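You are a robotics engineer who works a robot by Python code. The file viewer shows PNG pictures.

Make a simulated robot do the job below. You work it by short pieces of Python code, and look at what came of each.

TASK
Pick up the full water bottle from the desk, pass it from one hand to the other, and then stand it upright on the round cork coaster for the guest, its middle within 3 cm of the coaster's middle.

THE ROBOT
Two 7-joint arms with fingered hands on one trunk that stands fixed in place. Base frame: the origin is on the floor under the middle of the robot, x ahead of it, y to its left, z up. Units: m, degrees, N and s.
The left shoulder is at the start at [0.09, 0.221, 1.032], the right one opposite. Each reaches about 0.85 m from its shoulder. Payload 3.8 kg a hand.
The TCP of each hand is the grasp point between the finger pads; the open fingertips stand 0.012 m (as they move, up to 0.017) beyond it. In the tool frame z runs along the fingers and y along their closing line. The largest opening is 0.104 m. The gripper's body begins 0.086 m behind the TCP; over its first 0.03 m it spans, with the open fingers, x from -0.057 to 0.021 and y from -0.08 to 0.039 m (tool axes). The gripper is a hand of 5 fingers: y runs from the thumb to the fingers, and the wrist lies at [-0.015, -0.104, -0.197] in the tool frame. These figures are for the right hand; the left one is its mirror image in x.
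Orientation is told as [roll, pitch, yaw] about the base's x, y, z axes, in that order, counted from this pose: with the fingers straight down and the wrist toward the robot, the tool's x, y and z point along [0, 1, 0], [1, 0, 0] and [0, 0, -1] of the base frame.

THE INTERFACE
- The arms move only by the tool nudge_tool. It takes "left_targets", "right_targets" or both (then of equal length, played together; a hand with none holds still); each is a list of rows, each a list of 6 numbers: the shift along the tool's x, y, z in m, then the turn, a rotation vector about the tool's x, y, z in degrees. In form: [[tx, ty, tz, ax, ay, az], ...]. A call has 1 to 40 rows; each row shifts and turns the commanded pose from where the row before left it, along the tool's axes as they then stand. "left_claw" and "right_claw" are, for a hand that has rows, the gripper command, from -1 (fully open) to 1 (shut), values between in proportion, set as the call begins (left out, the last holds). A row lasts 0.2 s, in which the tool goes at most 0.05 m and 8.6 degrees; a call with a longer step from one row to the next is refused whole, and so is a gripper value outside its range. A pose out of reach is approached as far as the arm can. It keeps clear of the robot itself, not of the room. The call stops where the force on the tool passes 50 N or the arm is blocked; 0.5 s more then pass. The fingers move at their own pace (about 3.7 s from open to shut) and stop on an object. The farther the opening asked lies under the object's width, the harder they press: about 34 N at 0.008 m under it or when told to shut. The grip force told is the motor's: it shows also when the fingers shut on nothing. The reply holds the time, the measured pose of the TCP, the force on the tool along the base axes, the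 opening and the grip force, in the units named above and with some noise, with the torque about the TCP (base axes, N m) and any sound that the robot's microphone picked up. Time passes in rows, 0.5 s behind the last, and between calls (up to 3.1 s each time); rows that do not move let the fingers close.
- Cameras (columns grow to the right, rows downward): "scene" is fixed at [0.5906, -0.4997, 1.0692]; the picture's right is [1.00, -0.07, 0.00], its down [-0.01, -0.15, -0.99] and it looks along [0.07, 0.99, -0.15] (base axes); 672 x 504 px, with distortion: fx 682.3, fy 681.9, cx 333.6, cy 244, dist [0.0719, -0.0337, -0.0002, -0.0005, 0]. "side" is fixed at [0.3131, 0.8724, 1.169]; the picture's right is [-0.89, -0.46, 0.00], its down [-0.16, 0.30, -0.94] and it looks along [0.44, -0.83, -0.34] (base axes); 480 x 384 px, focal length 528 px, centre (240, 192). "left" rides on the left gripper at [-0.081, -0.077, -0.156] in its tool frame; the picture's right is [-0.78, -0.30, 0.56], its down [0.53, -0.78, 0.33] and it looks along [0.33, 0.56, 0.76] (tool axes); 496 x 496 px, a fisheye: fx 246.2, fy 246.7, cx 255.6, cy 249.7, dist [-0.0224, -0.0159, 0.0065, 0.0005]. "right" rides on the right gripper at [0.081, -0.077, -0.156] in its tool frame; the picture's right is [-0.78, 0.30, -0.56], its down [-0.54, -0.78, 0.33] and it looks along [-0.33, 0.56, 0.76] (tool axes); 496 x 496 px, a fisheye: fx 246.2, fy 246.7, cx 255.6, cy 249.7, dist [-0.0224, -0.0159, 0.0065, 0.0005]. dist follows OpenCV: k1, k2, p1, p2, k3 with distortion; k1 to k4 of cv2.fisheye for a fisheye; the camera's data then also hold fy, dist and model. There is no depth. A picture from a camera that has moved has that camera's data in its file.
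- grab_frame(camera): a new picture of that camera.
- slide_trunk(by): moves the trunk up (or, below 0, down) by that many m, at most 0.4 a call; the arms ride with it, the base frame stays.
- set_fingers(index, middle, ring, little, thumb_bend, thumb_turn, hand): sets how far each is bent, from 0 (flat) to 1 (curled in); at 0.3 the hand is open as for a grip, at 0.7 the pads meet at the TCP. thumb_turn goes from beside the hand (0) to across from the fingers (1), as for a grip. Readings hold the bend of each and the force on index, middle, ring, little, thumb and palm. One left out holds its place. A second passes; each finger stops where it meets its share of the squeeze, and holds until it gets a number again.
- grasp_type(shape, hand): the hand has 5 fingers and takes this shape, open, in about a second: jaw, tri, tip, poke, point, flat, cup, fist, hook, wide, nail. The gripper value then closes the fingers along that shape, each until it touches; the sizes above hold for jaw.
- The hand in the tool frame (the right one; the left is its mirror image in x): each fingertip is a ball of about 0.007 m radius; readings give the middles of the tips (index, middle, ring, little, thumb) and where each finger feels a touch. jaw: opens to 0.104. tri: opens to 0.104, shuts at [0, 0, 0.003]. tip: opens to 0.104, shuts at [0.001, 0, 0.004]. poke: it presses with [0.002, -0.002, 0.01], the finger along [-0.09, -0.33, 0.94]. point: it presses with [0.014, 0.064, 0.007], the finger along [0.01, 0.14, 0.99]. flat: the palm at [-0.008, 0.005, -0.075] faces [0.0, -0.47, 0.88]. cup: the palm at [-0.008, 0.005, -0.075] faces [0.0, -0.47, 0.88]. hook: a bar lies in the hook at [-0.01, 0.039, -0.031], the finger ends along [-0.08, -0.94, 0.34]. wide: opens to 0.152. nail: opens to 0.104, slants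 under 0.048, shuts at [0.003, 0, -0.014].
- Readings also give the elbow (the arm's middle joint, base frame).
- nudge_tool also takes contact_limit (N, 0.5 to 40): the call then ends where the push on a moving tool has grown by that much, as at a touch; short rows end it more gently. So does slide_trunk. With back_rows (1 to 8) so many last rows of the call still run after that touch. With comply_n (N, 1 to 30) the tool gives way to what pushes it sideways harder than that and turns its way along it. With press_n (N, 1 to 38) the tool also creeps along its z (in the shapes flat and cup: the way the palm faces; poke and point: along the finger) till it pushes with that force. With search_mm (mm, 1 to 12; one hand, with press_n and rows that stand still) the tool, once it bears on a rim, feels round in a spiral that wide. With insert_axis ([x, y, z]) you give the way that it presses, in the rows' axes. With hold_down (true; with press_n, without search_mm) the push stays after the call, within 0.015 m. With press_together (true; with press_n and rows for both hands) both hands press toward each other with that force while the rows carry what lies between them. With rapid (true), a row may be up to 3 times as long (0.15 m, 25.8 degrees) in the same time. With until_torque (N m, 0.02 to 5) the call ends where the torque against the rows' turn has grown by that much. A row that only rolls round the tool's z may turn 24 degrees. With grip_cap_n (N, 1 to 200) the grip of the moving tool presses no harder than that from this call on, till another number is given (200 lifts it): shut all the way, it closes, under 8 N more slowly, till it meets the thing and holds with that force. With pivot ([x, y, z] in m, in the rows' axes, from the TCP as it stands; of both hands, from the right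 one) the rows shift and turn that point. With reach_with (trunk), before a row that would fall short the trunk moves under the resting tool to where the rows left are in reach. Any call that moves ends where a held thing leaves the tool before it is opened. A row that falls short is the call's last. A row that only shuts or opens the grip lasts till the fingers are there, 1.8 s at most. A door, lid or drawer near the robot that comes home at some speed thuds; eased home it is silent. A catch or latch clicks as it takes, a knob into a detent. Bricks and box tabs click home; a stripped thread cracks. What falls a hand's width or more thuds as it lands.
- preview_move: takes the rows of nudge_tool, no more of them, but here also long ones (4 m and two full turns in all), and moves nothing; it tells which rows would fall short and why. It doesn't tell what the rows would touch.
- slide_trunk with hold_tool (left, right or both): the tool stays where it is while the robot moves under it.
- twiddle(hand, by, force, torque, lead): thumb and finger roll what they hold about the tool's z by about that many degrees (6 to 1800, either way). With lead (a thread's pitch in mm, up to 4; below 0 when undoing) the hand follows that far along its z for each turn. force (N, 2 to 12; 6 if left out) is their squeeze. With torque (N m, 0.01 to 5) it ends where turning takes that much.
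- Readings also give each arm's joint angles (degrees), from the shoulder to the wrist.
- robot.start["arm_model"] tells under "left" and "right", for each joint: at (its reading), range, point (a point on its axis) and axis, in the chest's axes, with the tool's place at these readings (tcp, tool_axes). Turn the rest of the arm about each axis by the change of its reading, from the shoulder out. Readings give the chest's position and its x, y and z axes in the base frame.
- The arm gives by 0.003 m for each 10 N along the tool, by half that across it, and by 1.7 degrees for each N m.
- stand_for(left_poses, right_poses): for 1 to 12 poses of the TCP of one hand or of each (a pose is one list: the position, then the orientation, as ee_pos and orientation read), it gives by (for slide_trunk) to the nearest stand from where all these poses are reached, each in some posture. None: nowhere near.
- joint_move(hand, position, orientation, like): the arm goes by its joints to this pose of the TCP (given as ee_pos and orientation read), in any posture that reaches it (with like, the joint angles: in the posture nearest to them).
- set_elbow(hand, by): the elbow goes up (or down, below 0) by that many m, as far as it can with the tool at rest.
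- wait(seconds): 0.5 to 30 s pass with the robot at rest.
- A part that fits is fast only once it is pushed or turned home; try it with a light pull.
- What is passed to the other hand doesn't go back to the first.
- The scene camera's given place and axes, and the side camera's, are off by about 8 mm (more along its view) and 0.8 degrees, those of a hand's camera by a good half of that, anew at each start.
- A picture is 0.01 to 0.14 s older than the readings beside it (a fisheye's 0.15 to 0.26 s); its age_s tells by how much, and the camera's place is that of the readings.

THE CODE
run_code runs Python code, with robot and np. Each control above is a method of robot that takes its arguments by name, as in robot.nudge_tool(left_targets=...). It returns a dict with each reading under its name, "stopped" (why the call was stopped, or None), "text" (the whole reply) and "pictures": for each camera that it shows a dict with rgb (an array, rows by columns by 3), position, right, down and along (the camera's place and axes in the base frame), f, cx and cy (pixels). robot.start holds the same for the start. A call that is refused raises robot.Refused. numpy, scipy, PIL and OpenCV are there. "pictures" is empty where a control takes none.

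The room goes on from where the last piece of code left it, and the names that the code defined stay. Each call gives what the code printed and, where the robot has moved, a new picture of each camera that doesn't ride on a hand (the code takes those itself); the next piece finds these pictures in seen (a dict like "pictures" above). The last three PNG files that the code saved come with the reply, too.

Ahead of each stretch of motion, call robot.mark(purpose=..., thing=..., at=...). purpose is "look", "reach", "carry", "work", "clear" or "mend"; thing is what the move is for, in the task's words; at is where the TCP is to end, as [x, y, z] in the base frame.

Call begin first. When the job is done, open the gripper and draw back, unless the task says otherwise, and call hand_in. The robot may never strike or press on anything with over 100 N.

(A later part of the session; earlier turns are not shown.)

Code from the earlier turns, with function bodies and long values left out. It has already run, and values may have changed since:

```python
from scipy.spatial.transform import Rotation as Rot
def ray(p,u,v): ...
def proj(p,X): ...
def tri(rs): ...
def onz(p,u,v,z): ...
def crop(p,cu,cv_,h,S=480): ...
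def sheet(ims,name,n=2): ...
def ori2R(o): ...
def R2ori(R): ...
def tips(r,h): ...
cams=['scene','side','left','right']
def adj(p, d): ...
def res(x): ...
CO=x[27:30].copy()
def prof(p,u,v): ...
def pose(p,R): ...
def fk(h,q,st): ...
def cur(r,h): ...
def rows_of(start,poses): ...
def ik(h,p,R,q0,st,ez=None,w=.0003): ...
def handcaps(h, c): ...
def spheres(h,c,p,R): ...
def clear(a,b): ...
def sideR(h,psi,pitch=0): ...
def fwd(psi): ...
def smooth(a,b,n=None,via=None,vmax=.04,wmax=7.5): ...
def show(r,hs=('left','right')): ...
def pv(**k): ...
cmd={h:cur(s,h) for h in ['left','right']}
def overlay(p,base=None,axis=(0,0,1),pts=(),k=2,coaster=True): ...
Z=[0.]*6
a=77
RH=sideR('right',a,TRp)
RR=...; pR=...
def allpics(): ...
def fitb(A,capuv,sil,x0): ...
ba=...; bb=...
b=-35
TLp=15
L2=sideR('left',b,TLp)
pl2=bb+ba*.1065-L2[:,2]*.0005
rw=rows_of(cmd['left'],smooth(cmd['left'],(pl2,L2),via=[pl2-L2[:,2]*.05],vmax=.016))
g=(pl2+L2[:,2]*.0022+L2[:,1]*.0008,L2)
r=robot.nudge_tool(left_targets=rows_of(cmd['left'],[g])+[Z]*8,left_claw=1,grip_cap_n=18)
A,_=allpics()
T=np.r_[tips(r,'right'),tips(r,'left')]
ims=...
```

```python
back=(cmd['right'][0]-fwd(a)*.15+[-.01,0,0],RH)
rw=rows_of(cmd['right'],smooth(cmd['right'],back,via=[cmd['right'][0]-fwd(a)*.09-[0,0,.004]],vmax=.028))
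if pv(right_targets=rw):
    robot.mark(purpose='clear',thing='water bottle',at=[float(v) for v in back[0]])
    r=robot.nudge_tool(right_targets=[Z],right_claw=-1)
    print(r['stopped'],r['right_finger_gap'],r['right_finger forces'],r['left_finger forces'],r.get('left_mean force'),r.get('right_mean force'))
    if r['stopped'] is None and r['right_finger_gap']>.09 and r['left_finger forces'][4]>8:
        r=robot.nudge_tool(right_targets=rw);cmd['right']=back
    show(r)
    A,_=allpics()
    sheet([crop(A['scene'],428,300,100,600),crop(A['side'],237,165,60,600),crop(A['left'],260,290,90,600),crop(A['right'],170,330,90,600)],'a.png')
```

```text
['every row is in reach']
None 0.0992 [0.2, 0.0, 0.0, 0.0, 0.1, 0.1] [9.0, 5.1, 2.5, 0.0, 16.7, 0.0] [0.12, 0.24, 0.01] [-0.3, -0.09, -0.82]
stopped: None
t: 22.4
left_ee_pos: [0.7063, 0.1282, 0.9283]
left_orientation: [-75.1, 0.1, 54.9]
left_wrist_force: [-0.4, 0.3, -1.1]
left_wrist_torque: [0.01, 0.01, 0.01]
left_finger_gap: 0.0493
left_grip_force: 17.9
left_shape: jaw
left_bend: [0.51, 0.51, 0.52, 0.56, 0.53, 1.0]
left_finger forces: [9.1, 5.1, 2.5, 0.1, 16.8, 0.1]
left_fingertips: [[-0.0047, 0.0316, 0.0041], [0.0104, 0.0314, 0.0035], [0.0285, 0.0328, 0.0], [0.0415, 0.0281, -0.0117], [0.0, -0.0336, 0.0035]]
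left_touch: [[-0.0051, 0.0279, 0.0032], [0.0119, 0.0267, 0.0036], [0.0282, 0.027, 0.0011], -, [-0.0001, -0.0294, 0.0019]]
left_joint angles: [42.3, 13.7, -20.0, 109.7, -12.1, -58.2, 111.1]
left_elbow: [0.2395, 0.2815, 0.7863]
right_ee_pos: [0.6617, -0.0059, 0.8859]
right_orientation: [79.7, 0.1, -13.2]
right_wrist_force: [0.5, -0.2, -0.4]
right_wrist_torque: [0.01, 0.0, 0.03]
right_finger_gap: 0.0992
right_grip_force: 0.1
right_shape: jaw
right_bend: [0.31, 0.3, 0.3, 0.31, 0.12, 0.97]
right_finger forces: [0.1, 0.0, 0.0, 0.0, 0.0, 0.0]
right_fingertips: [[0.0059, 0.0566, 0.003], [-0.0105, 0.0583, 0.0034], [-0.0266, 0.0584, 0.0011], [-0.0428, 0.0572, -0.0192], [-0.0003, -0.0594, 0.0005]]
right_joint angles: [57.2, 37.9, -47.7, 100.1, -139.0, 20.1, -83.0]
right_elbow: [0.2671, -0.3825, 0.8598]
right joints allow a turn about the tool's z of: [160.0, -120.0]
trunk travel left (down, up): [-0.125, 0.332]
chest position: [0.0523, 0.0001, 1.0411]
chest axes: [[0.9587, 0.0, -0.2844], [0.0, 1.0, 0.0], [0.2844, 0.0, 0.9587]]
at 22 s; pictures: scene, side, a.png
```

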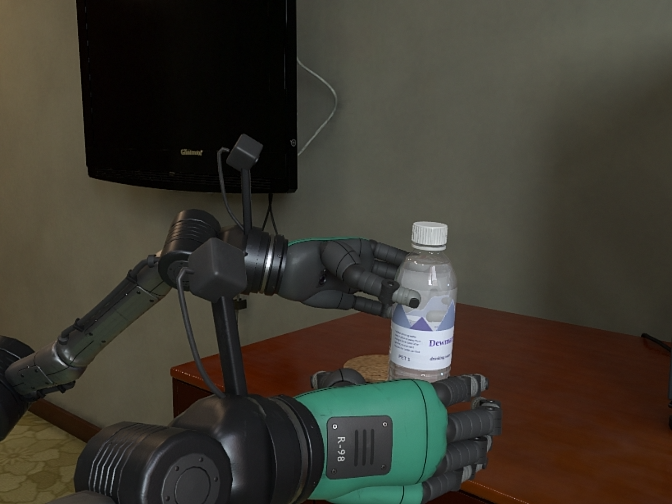

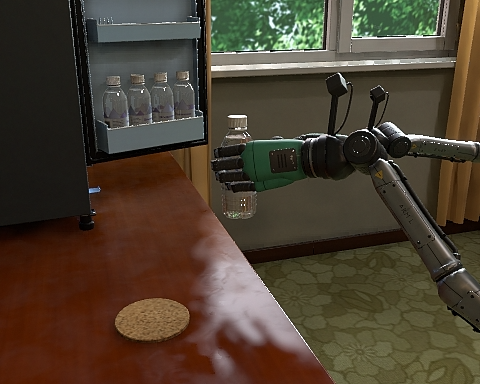

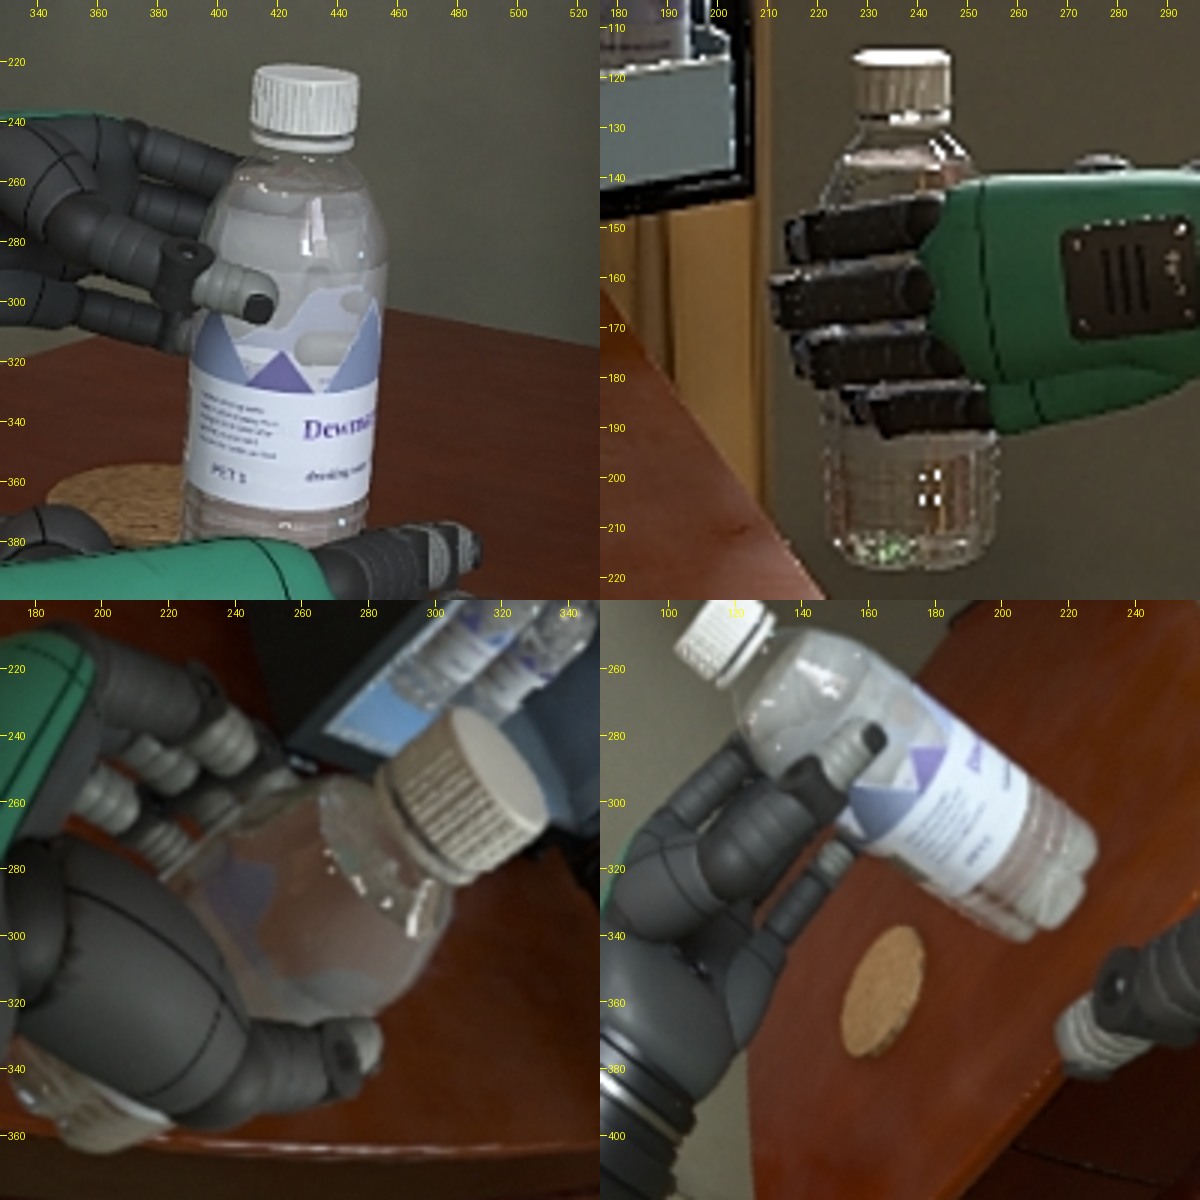

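```python
bb,ba=fitb(A,{'scene':(429,223.7),'side':(236.8,116),'left':(319.5,249)},
 {'scene':[(390,330),(388.7,355),(456,288),(452.7,330),(450.5,360)],'side':[(221.7,203),(256.3,203)],'right':[(175,266),(207,294),(158,314),(180,327)]},bb+ba*.17)
pL,RL=cur(r,'left');BtL=RL.T@(bb-pL);AtL=RL.T@ba;print(BtL,AtL)
def upright(R,At):
    a_=R@At;v=np.cross(a_,[0,0,1.]);return Rot.from_rotvec(v/np.linalg.norm(v)*np.arcsin(np.linalg.norm(v))).as_matrix()@R
for dy in [0,5,10,-8]:
    LP=Rot.from_euler('z',dy,degrees=True).as_matrix()@upright(L2,AtL);pp=CO-LP@BtL
    hover=(pp+[0,0,.018],LP)
    ps=smooth(cmd['left'],hover,via=[pp+[0,-.02,.06]],vmax=.03)
    print(dy,R2ori(LP).round(1),pp.round(4),len(ps),'wrist',(pp+LP@[.015,-.104,-.197]).round(3))
    pv(left_targets=rows_of(cmd['left'],ps+[(pp,LP),(pp-LP[:,2]*.14,LP)]))
    q,e,pts=ik('left',pp,LP,np.array(r['left_joint angles']),r);print(q.round(0),pts[3].round(3))
```

```text
res mm [ 0.2  0.1  0.7  0.5  0.   0.8 -0.2 -0.2 -0.5  0.2 -0.3 -0.3  0.1  0.5
  0.4  0.8  0.7 -1.5  0.7 -1.3] R 0.029
cap [0.7084 0.1238 0.9908] axis [ 0.048 -0.048  0.998] tilt 3.9 base [0.7003 0.1319 0.8212]
[ 0.10533335 -0.00020947  0.02071626] [-0.98123319 -0.01322729 -0.19237067]
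0 [-78.9   0.8  55. ] [0.7006 0.3895 0.8706] 17 wrist [0.48  0.417 0.895]
['every row is in reach']
[ 27.  50.  -5.  97.  23. -23. 112.] [0.155 0.443 0.85 ]
5 [-78.9   0.8  60. ] [0.7005 0.3896 0.8706] 17 wrist [0.479 0.398 0.895]
['every row is in reach']
[ 27.  41.   0.  99.  15. -30. 110.] [0.159 0.412 0.818]
10 [-78.9   0.8  65. ] [0.7004 0.3896 0.8706] 17 wrist [0.479 0.379 0.895]
['every row is in reach']
[ 27.  34.   3. 101.   6. -35. 112.] [0.164 0.384 0.797]
-8 [-78.9   0.8  47. ] [0.7008 0.3894 0.8706] 17 wrist [0.487 0.447 0.895]
['every row is in reach']
[ 38.  67. -27.  92.  26.  -9. 128.] [0.16  0.486 0.924]
at 22 s; pictures: scene, side
```

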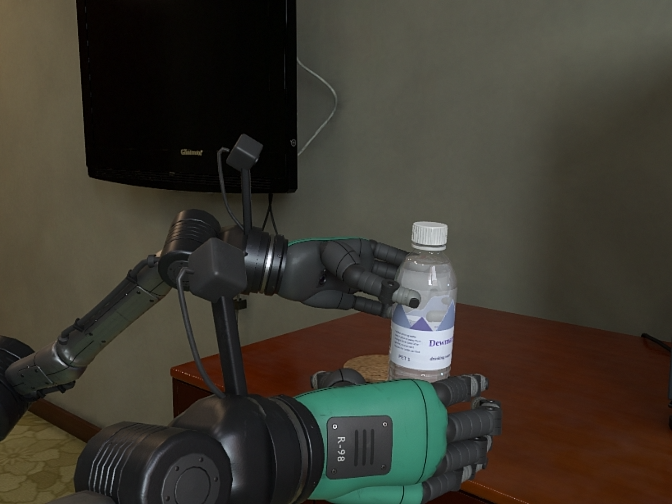

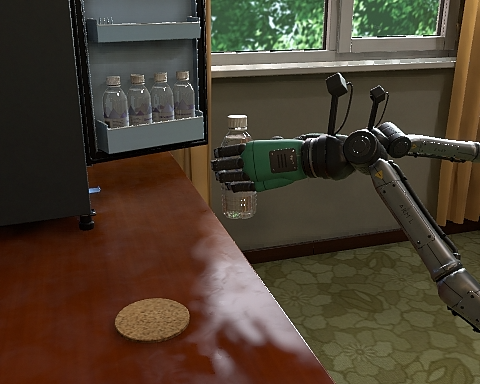

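```python
LP=Rot.from_euler('z',7,degrees=True).as_matrix()@upright(L2,AtL);pp=CO-LP@BtL
hover=(pp+[0,0,.014],LP)
rw=rows_of(cmd['left'],smooth(cmd['left'],hover,via=[pp+[0,-.02,.06]],vmax=.03))
if pv(left_targets=rw):
    robot.mark(purpose='carry',thing='water bottle',at=[float(v) for v in pp])
    r=robot.nudge_tool(left_targets=rw);cmd['left']=hover;show(r,['left'])
    pL,RL=cur(r,'left');A,_=allpics();b_,a_=pL+RL@BtL,RL@AtL;print(b_,a_)
    def around(c,k,S=600):
        u,v=(proj(A[c],b_+a_*.08)[0]*k).astype(int);return overlay(A[c],b_,a_,k=k).crop((u-S//2,v-S//2,u+S//2,v+S//2))
    sheet([around('scene',3),around('side',3),around('left',2),around('right',5)],'a.png')
```

```text
['every row is in reach']
stopped: None
t: 26.5
left_ee_pos: [0.6982, 0.3919, 0.8847]
left_orientation: [-78.5, 0.7, 61.9]
left_wrist_force: [-0.9, -0.5, -1.1]
left_wrist_torque: [0.0, 0.01, -0.04]
left_finger_gap: 0.0493
left_grip_force: 18.1
left_shape: jaw
left_bend: [0.51, 0.51, 0.52, 0.56, 0.53, 1.0]
left_finger forces: [9.0, 5.1, 2.6, 0.1, 16.8, 0.1]
left_fingertips: [[-0.0047, 0.0316, 0.0041], [0.0104, 0.0314, 0.0035], [0.0285, 0.0328, 0.0], [0.0415, 0.0281, -0.0117], [0.0, -0.0336, 0.0035]]
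left_touch: [[-0.0045, 0.0287, 0.0029], [0.0112, 0.0267, 0.0042], [0.0278, 0.0269, 0.0011], -, [-0.0004, -0.0293, 0.0022]]
left_joint angles: [27.1, 35.7, 4.5, 101.9, 14.5, -34.9, 104.8]
left_elbow: [0.1646, 0.3935, 0.8057]
left joints allow a turn about the tool's z of: [340.0, -160.0]
trunk travel left (down, up): [-0.125, 0.332]
chest position: [0.0518, 0.0017, 1.043]
chest axes: [[0.959, -0.0001, -0.2834], [0.0, 1.0, -0.0003], [0.2834, 0.0003, 0.959]]
[0.69686639 0.39088791 0.77736166] [ 0.00580264 -0.00424406  0.99997416]
at 27 s; pictures: scene, side, a.png
```

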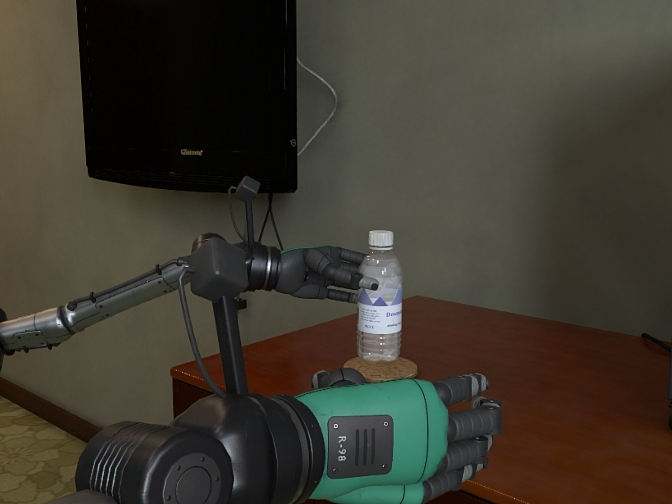

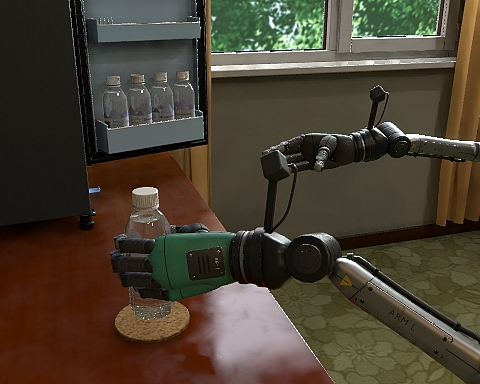

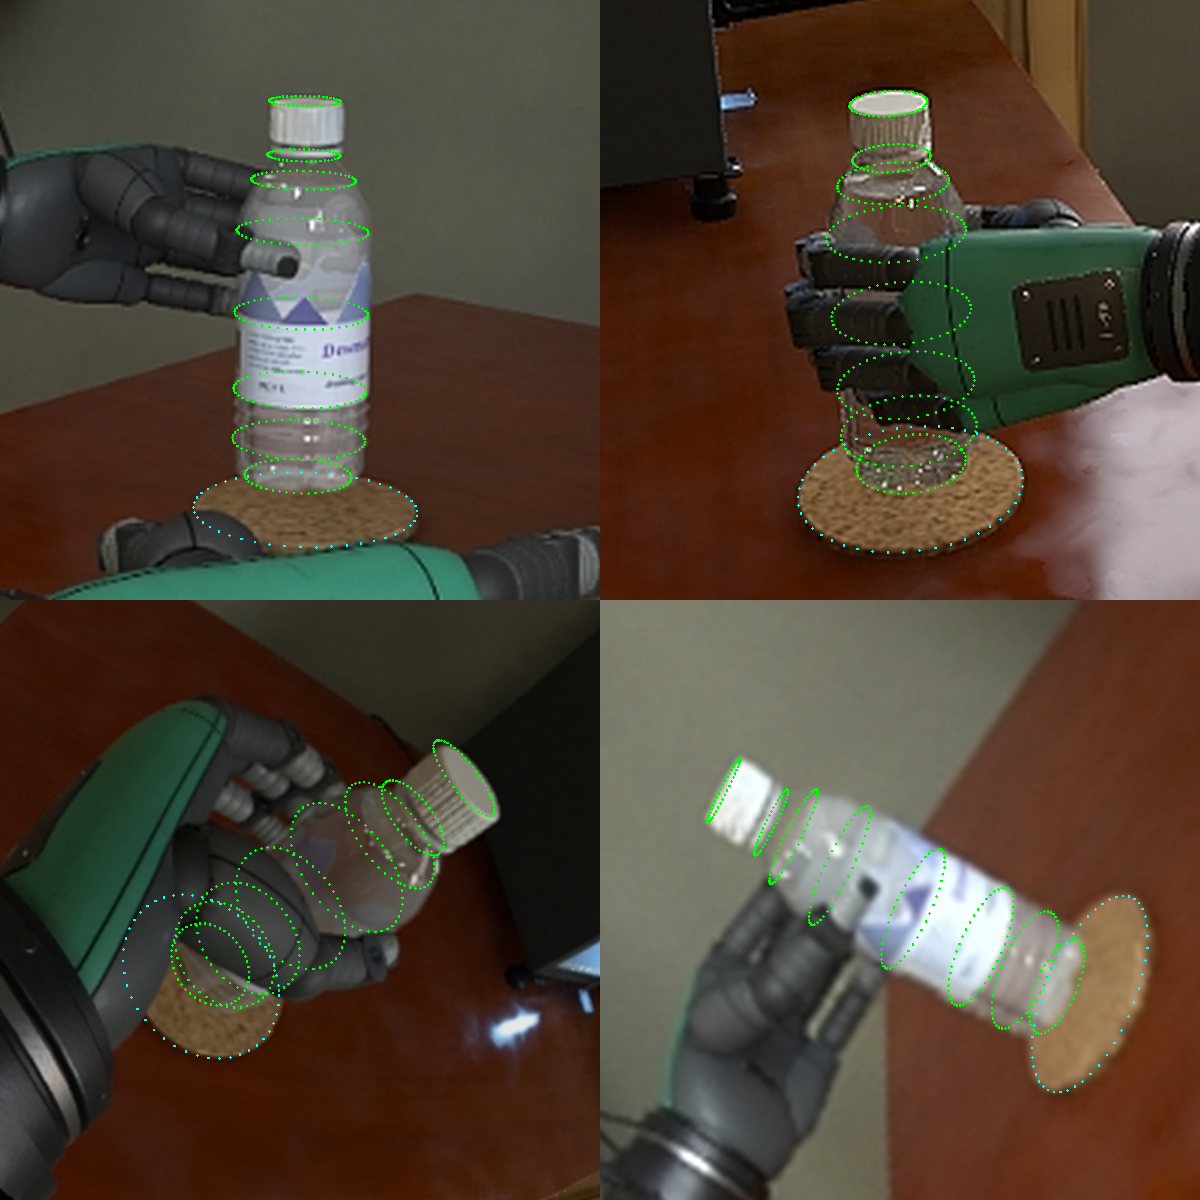

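```python
dz=np.cumsum([.003,.004,.003,.0015,.001]+[.0008]*8)
off=np.array([.002,-.002,0])
ps=[(hover[0]+off*min(1,z/.01)-[0,0,z],LP) for z in dz]
robot.mark(purpose='carry',thing='water bottle',at=[float(v) for v in pp])
r=robot.nudge_tool(left_targets=rows_of(hover,ps),contact_limit=2.5);show(r,['left'])
pL,RL=cur(r,'left');A,_=allpics();b_,a_=pL+RL@BtL,RL@AtL;print(b_,a_)
sheet([around('scene',3),around('side',3),around('left',2),around('right',5)],'a.png')
```

```text
stopped: stopped in row 12 (left hand): the force on the tool changed by as much as was asked; the commanded pose now lies on the row's line, as far along as the tool got
t: 29.4
left_ee_pos: [0.6987, 0.3882, 0.871]
left_orientation: [-78.8, 0.4, 61.9]
left_wrist_force: [-0.8, 0.0, 1.3]
left_wrist_torque: [0.03, -0.02, 0.02]
left_finger_gap: 0.0489
left_grip_force: 17.9
left_shape: jaw
left_bend: [0.51, 0.51, 0.52, 0.56, 0.53, 1.0]
left_finger forces: [9.3, 5.3, 2.2, 0.0, 16.6, 0.1]
left_fingertips: [[-0.0055, 0.0323, 0.0045], [0.0104, 0.0314, 0.0035], [0.0285, 0.0328, 0.0], [0.0415, 0.0281, -0.0117], [-0.0004, -0.0338, 0.0031]]
left_touch: [[-0.0061, 0.0273, 0.0032], [0.0118, 0.0273, 0.0048], [0.0272, 0.0257, 0.001], -, [-0.0012, -0.0292, 0.0019]]
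left_joint angles: [26.8, 34.0, 4.1, 100.3, 12.9, -32.6, 104.3]
left_elbow: [0.1633, 0.3866, 0.7984]
left joints allow a turn about the tool's z of: [340.0, -170.0]
trunk travel left (down, up): [-0.125, 0.332]
chest position: [0.0514, -0.001, 1.0425]
chest axes: [[0.9592, 0.0, -0.2826], [0.0, 1.0, 0.0001], [0.2826, -0.0001, 0.9592]]
stopped in row 12 (left hand): the force on the tool changed by as much as was asked; the commanded pose now lies on the row's line, as far along as the tool got
[0.69812694 0.38741894 0.76365298] [-0.00128177 -0.00639659  0.99997872]
at 29 s; pictures: scene, side, a.png
```

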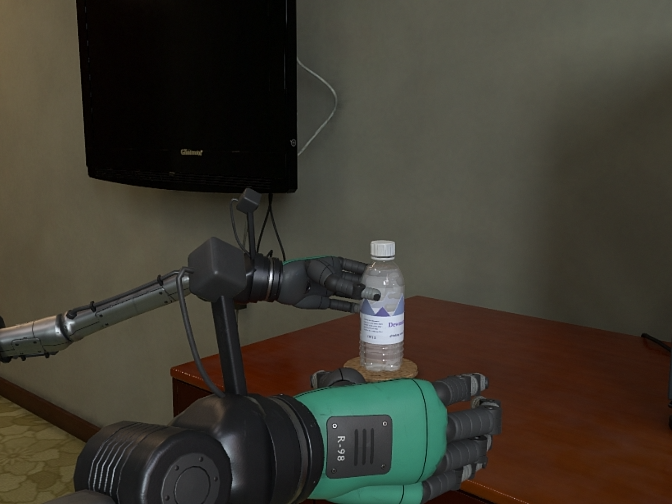

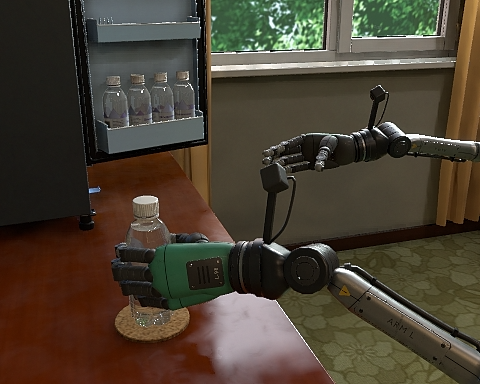

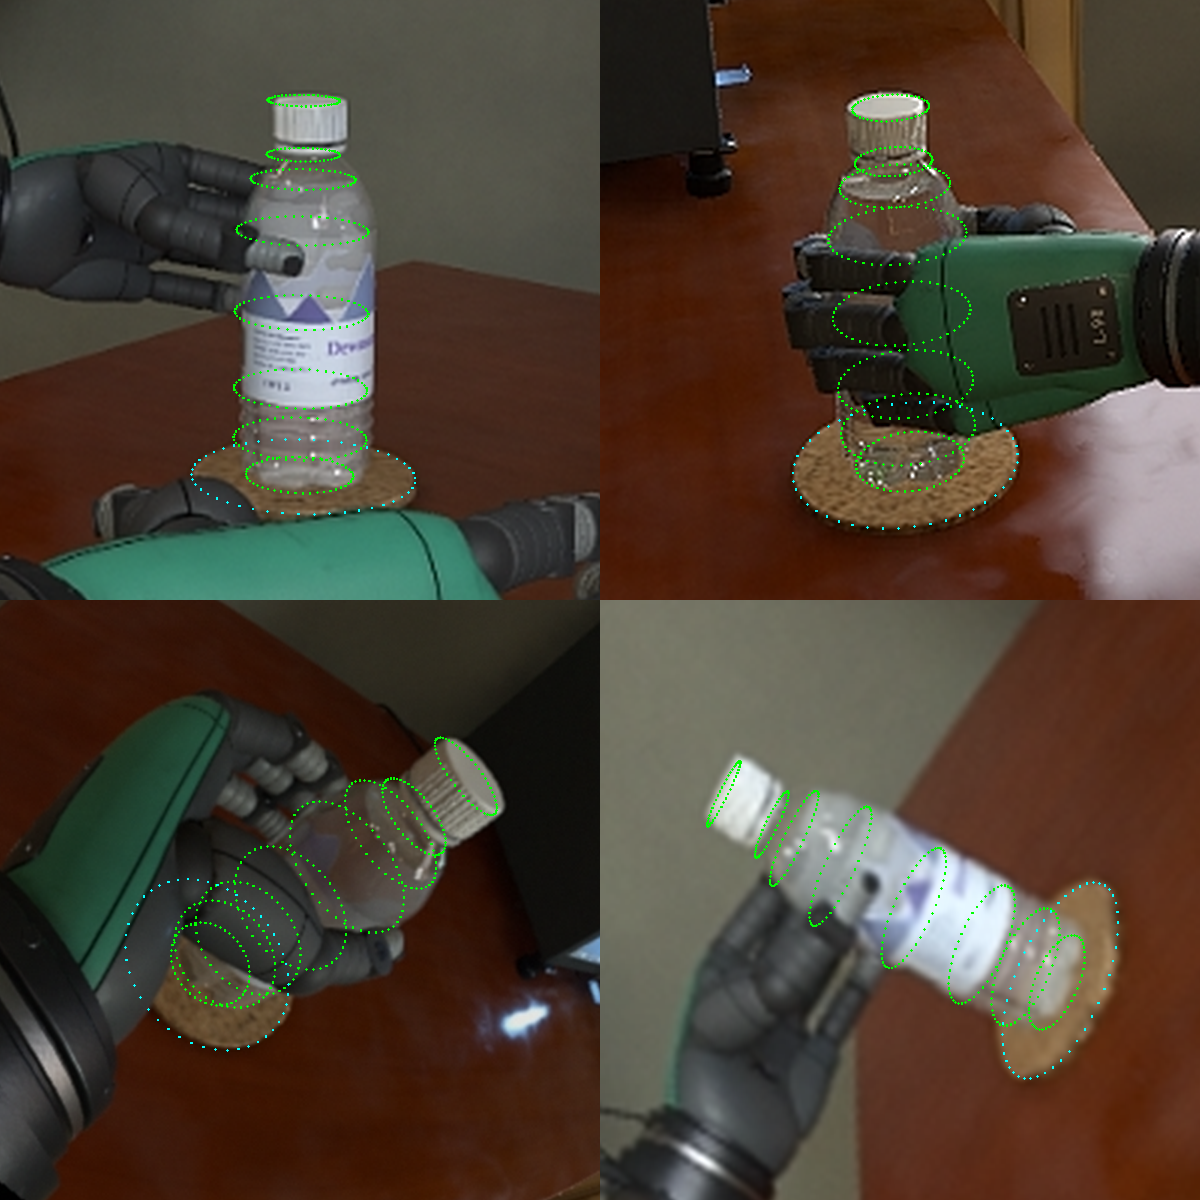

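```python
c0=(pL,LP);end=(pL-LP[:,2]*.14+[0,0,.015],LP)
rw=rows_of(c0,smooth(c0,end,vmax=.028))
if pv(left_targets=rw):
    robot.mark(purpose='clear',thing='water bottle',at=[float(v) for v in end[0]])
    r=robot.nudge_tool(left_targets=[Z],left_claw=-1)
    print(r['stopped'],r['left_finger_gap'],r['left_finger forces'],[t for t in r['text'].split('\n') if 'sound' in t.lower() or 'heard' in t.lower()])
    if r['left_finger_gap']>.09 and max(r['left_finger forces'])<1:
        r=robot.nudge_tool(left_targets=rw)
    show(r)
    A,_=allpics()
    uv={c:proj(A[c],CO+[0,0,.08])[0].astype(int) for c in cams}
    sheet([crop(A[c],*uv[c],h,600) for c,h in zip(cams,[85,85,110,55])],'a.png')
```

```text
['every row is in reach']
None 0.0983 [0.1, 0.0, 0.0, 0.1, 0.0, 0.0] []
stopped: None
t: 34.2
left_ee_pos: [0.5788, 0.4541, 0.9117]
left_orientation: [-79.0, 0.8, 61.9]
left_wrist_force: [0.7, -0.4, -0.9]
left_wrist_torque: [-0.02, 0.0, 0.04]
left_finger_gap: 0.0983
left_grip_force: 0.1
left_shape: jaw
left_bend: [0.3, 0.3, 0.3, 0.3, 0.34, 0.97]
left_finger forces: [0.0, 0.0, 0.1, 0.0, 0.0, 0.0]
left_fingertips: [[-0.0059, 0.0583, 0.0034], [0.0109, 0.0591, 0.0041], [0.0278, 0.0603, 0.0004], [0.0438, 0.0579, -0.0196], [-0.0005, -0.0595, 0.0013]]
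left_joint angles: [-4.5, 44.4, 31.1, 118.9, 33.1, -31.5, 102.5]
left_elbow: [0.0434, 0.4382, 0.8411]
right_ee_pos: [0.6615, -0.0058, 0.8859]
right_orientation: [79.9, 0.1, -13.1]
right_wrist_force: [-0.8, 0.7, 0.6]
right_wrist_torque: [-0.02, -0.01, 0.03]
right_finger_gap: 0.0992
right_grip_force: 0.1
right_shape: jaw
right_bend: [0.31, 0.3, 0.3, 0.31, 0.12, 0.97]
right_finger forces: [0.1, 0.0, 0.0, 0.1, 0.0, 0.1]
right_fingertips: [[0.0059, 0.0566, 0.003], [-0.0105, 0.0583, 0.0034], [-0.0266, 0.0584, 0.0011], [-0.0428, 0.0572, -0.0192], [-0.0003, -0.0594, 0.0005]]
right_joint angles: [57.1, 37.9, -47.9, 99.8, -138.9, 19.8, -83.1]
right_elbow: [0.2626, -0.383, 0.8607]
left joints allow a turn about the tool's z of: [360.0, -130.0]
trunk travel left (down, up): [-0.125, 0.332]
chest position: [0.0515, -0.0009, 1.0429]
chest axes: [[0.9593, 0.0, -0.2823], [0.0, 1.0, 0.0], [0.2823, 0.0001, 0.9593]]
at 34 s; pictures: scene, side, a.png
```

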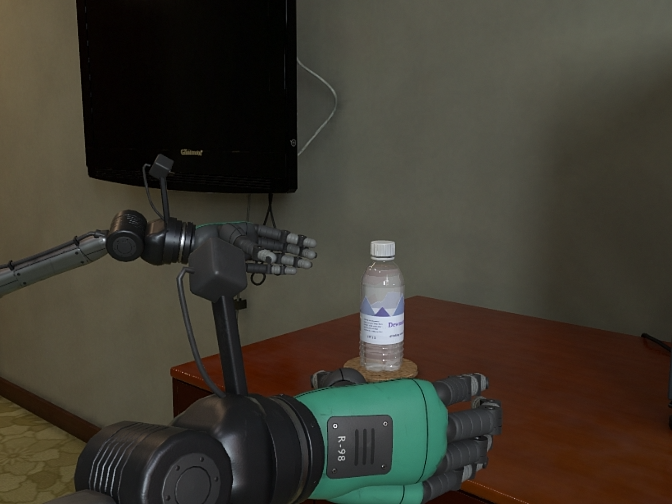

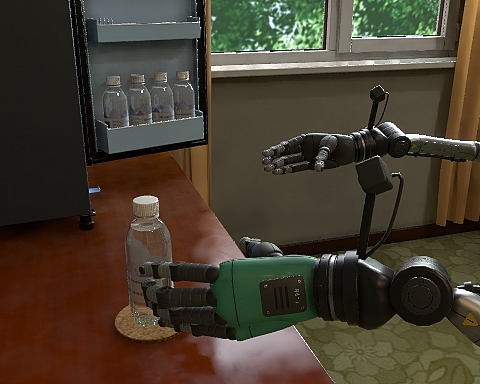

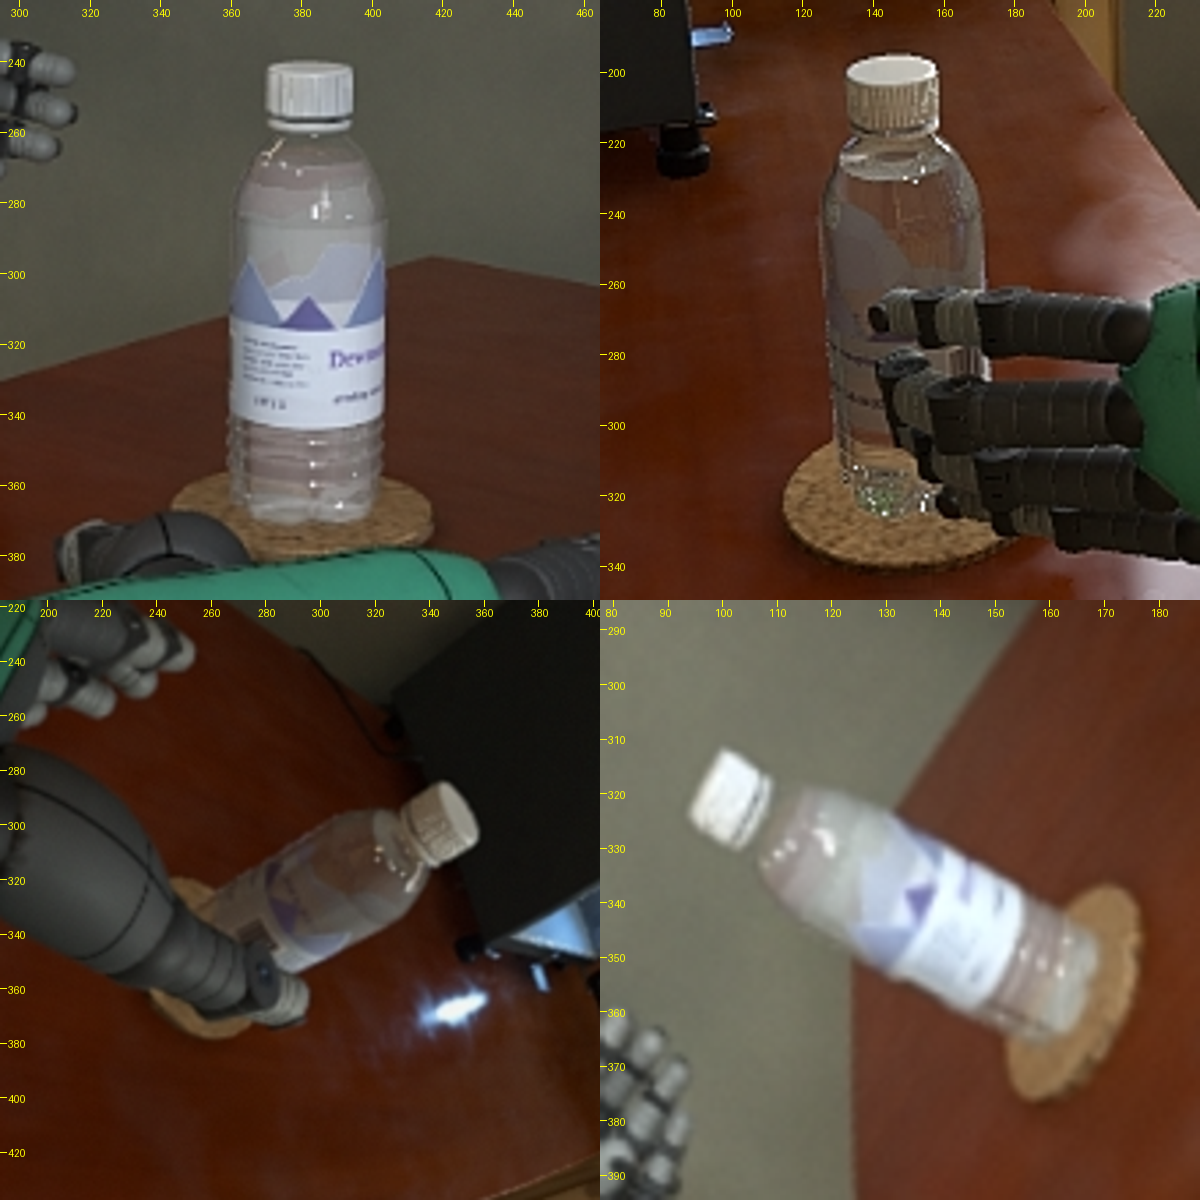

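```python
X,e=tri([ray(A['scene'],382.3,241.5),ray(A['side'],145.3,199.5),ray(A['left'],351,296)])
print(X.round(4),e,'offset',np.linalg.norm((X-CO)[:2]).round(4),'height',(X-CO)[2].round(4))
```

```text
[0.7006 0.3855 0.934 ] [0.0002, 0.0003, 0.0003] offset 0.0028 height 0.1707
at 34 s; pictures: none, as the robot has not moved
```

Request:
hand_in()

```text
Handed in.
```

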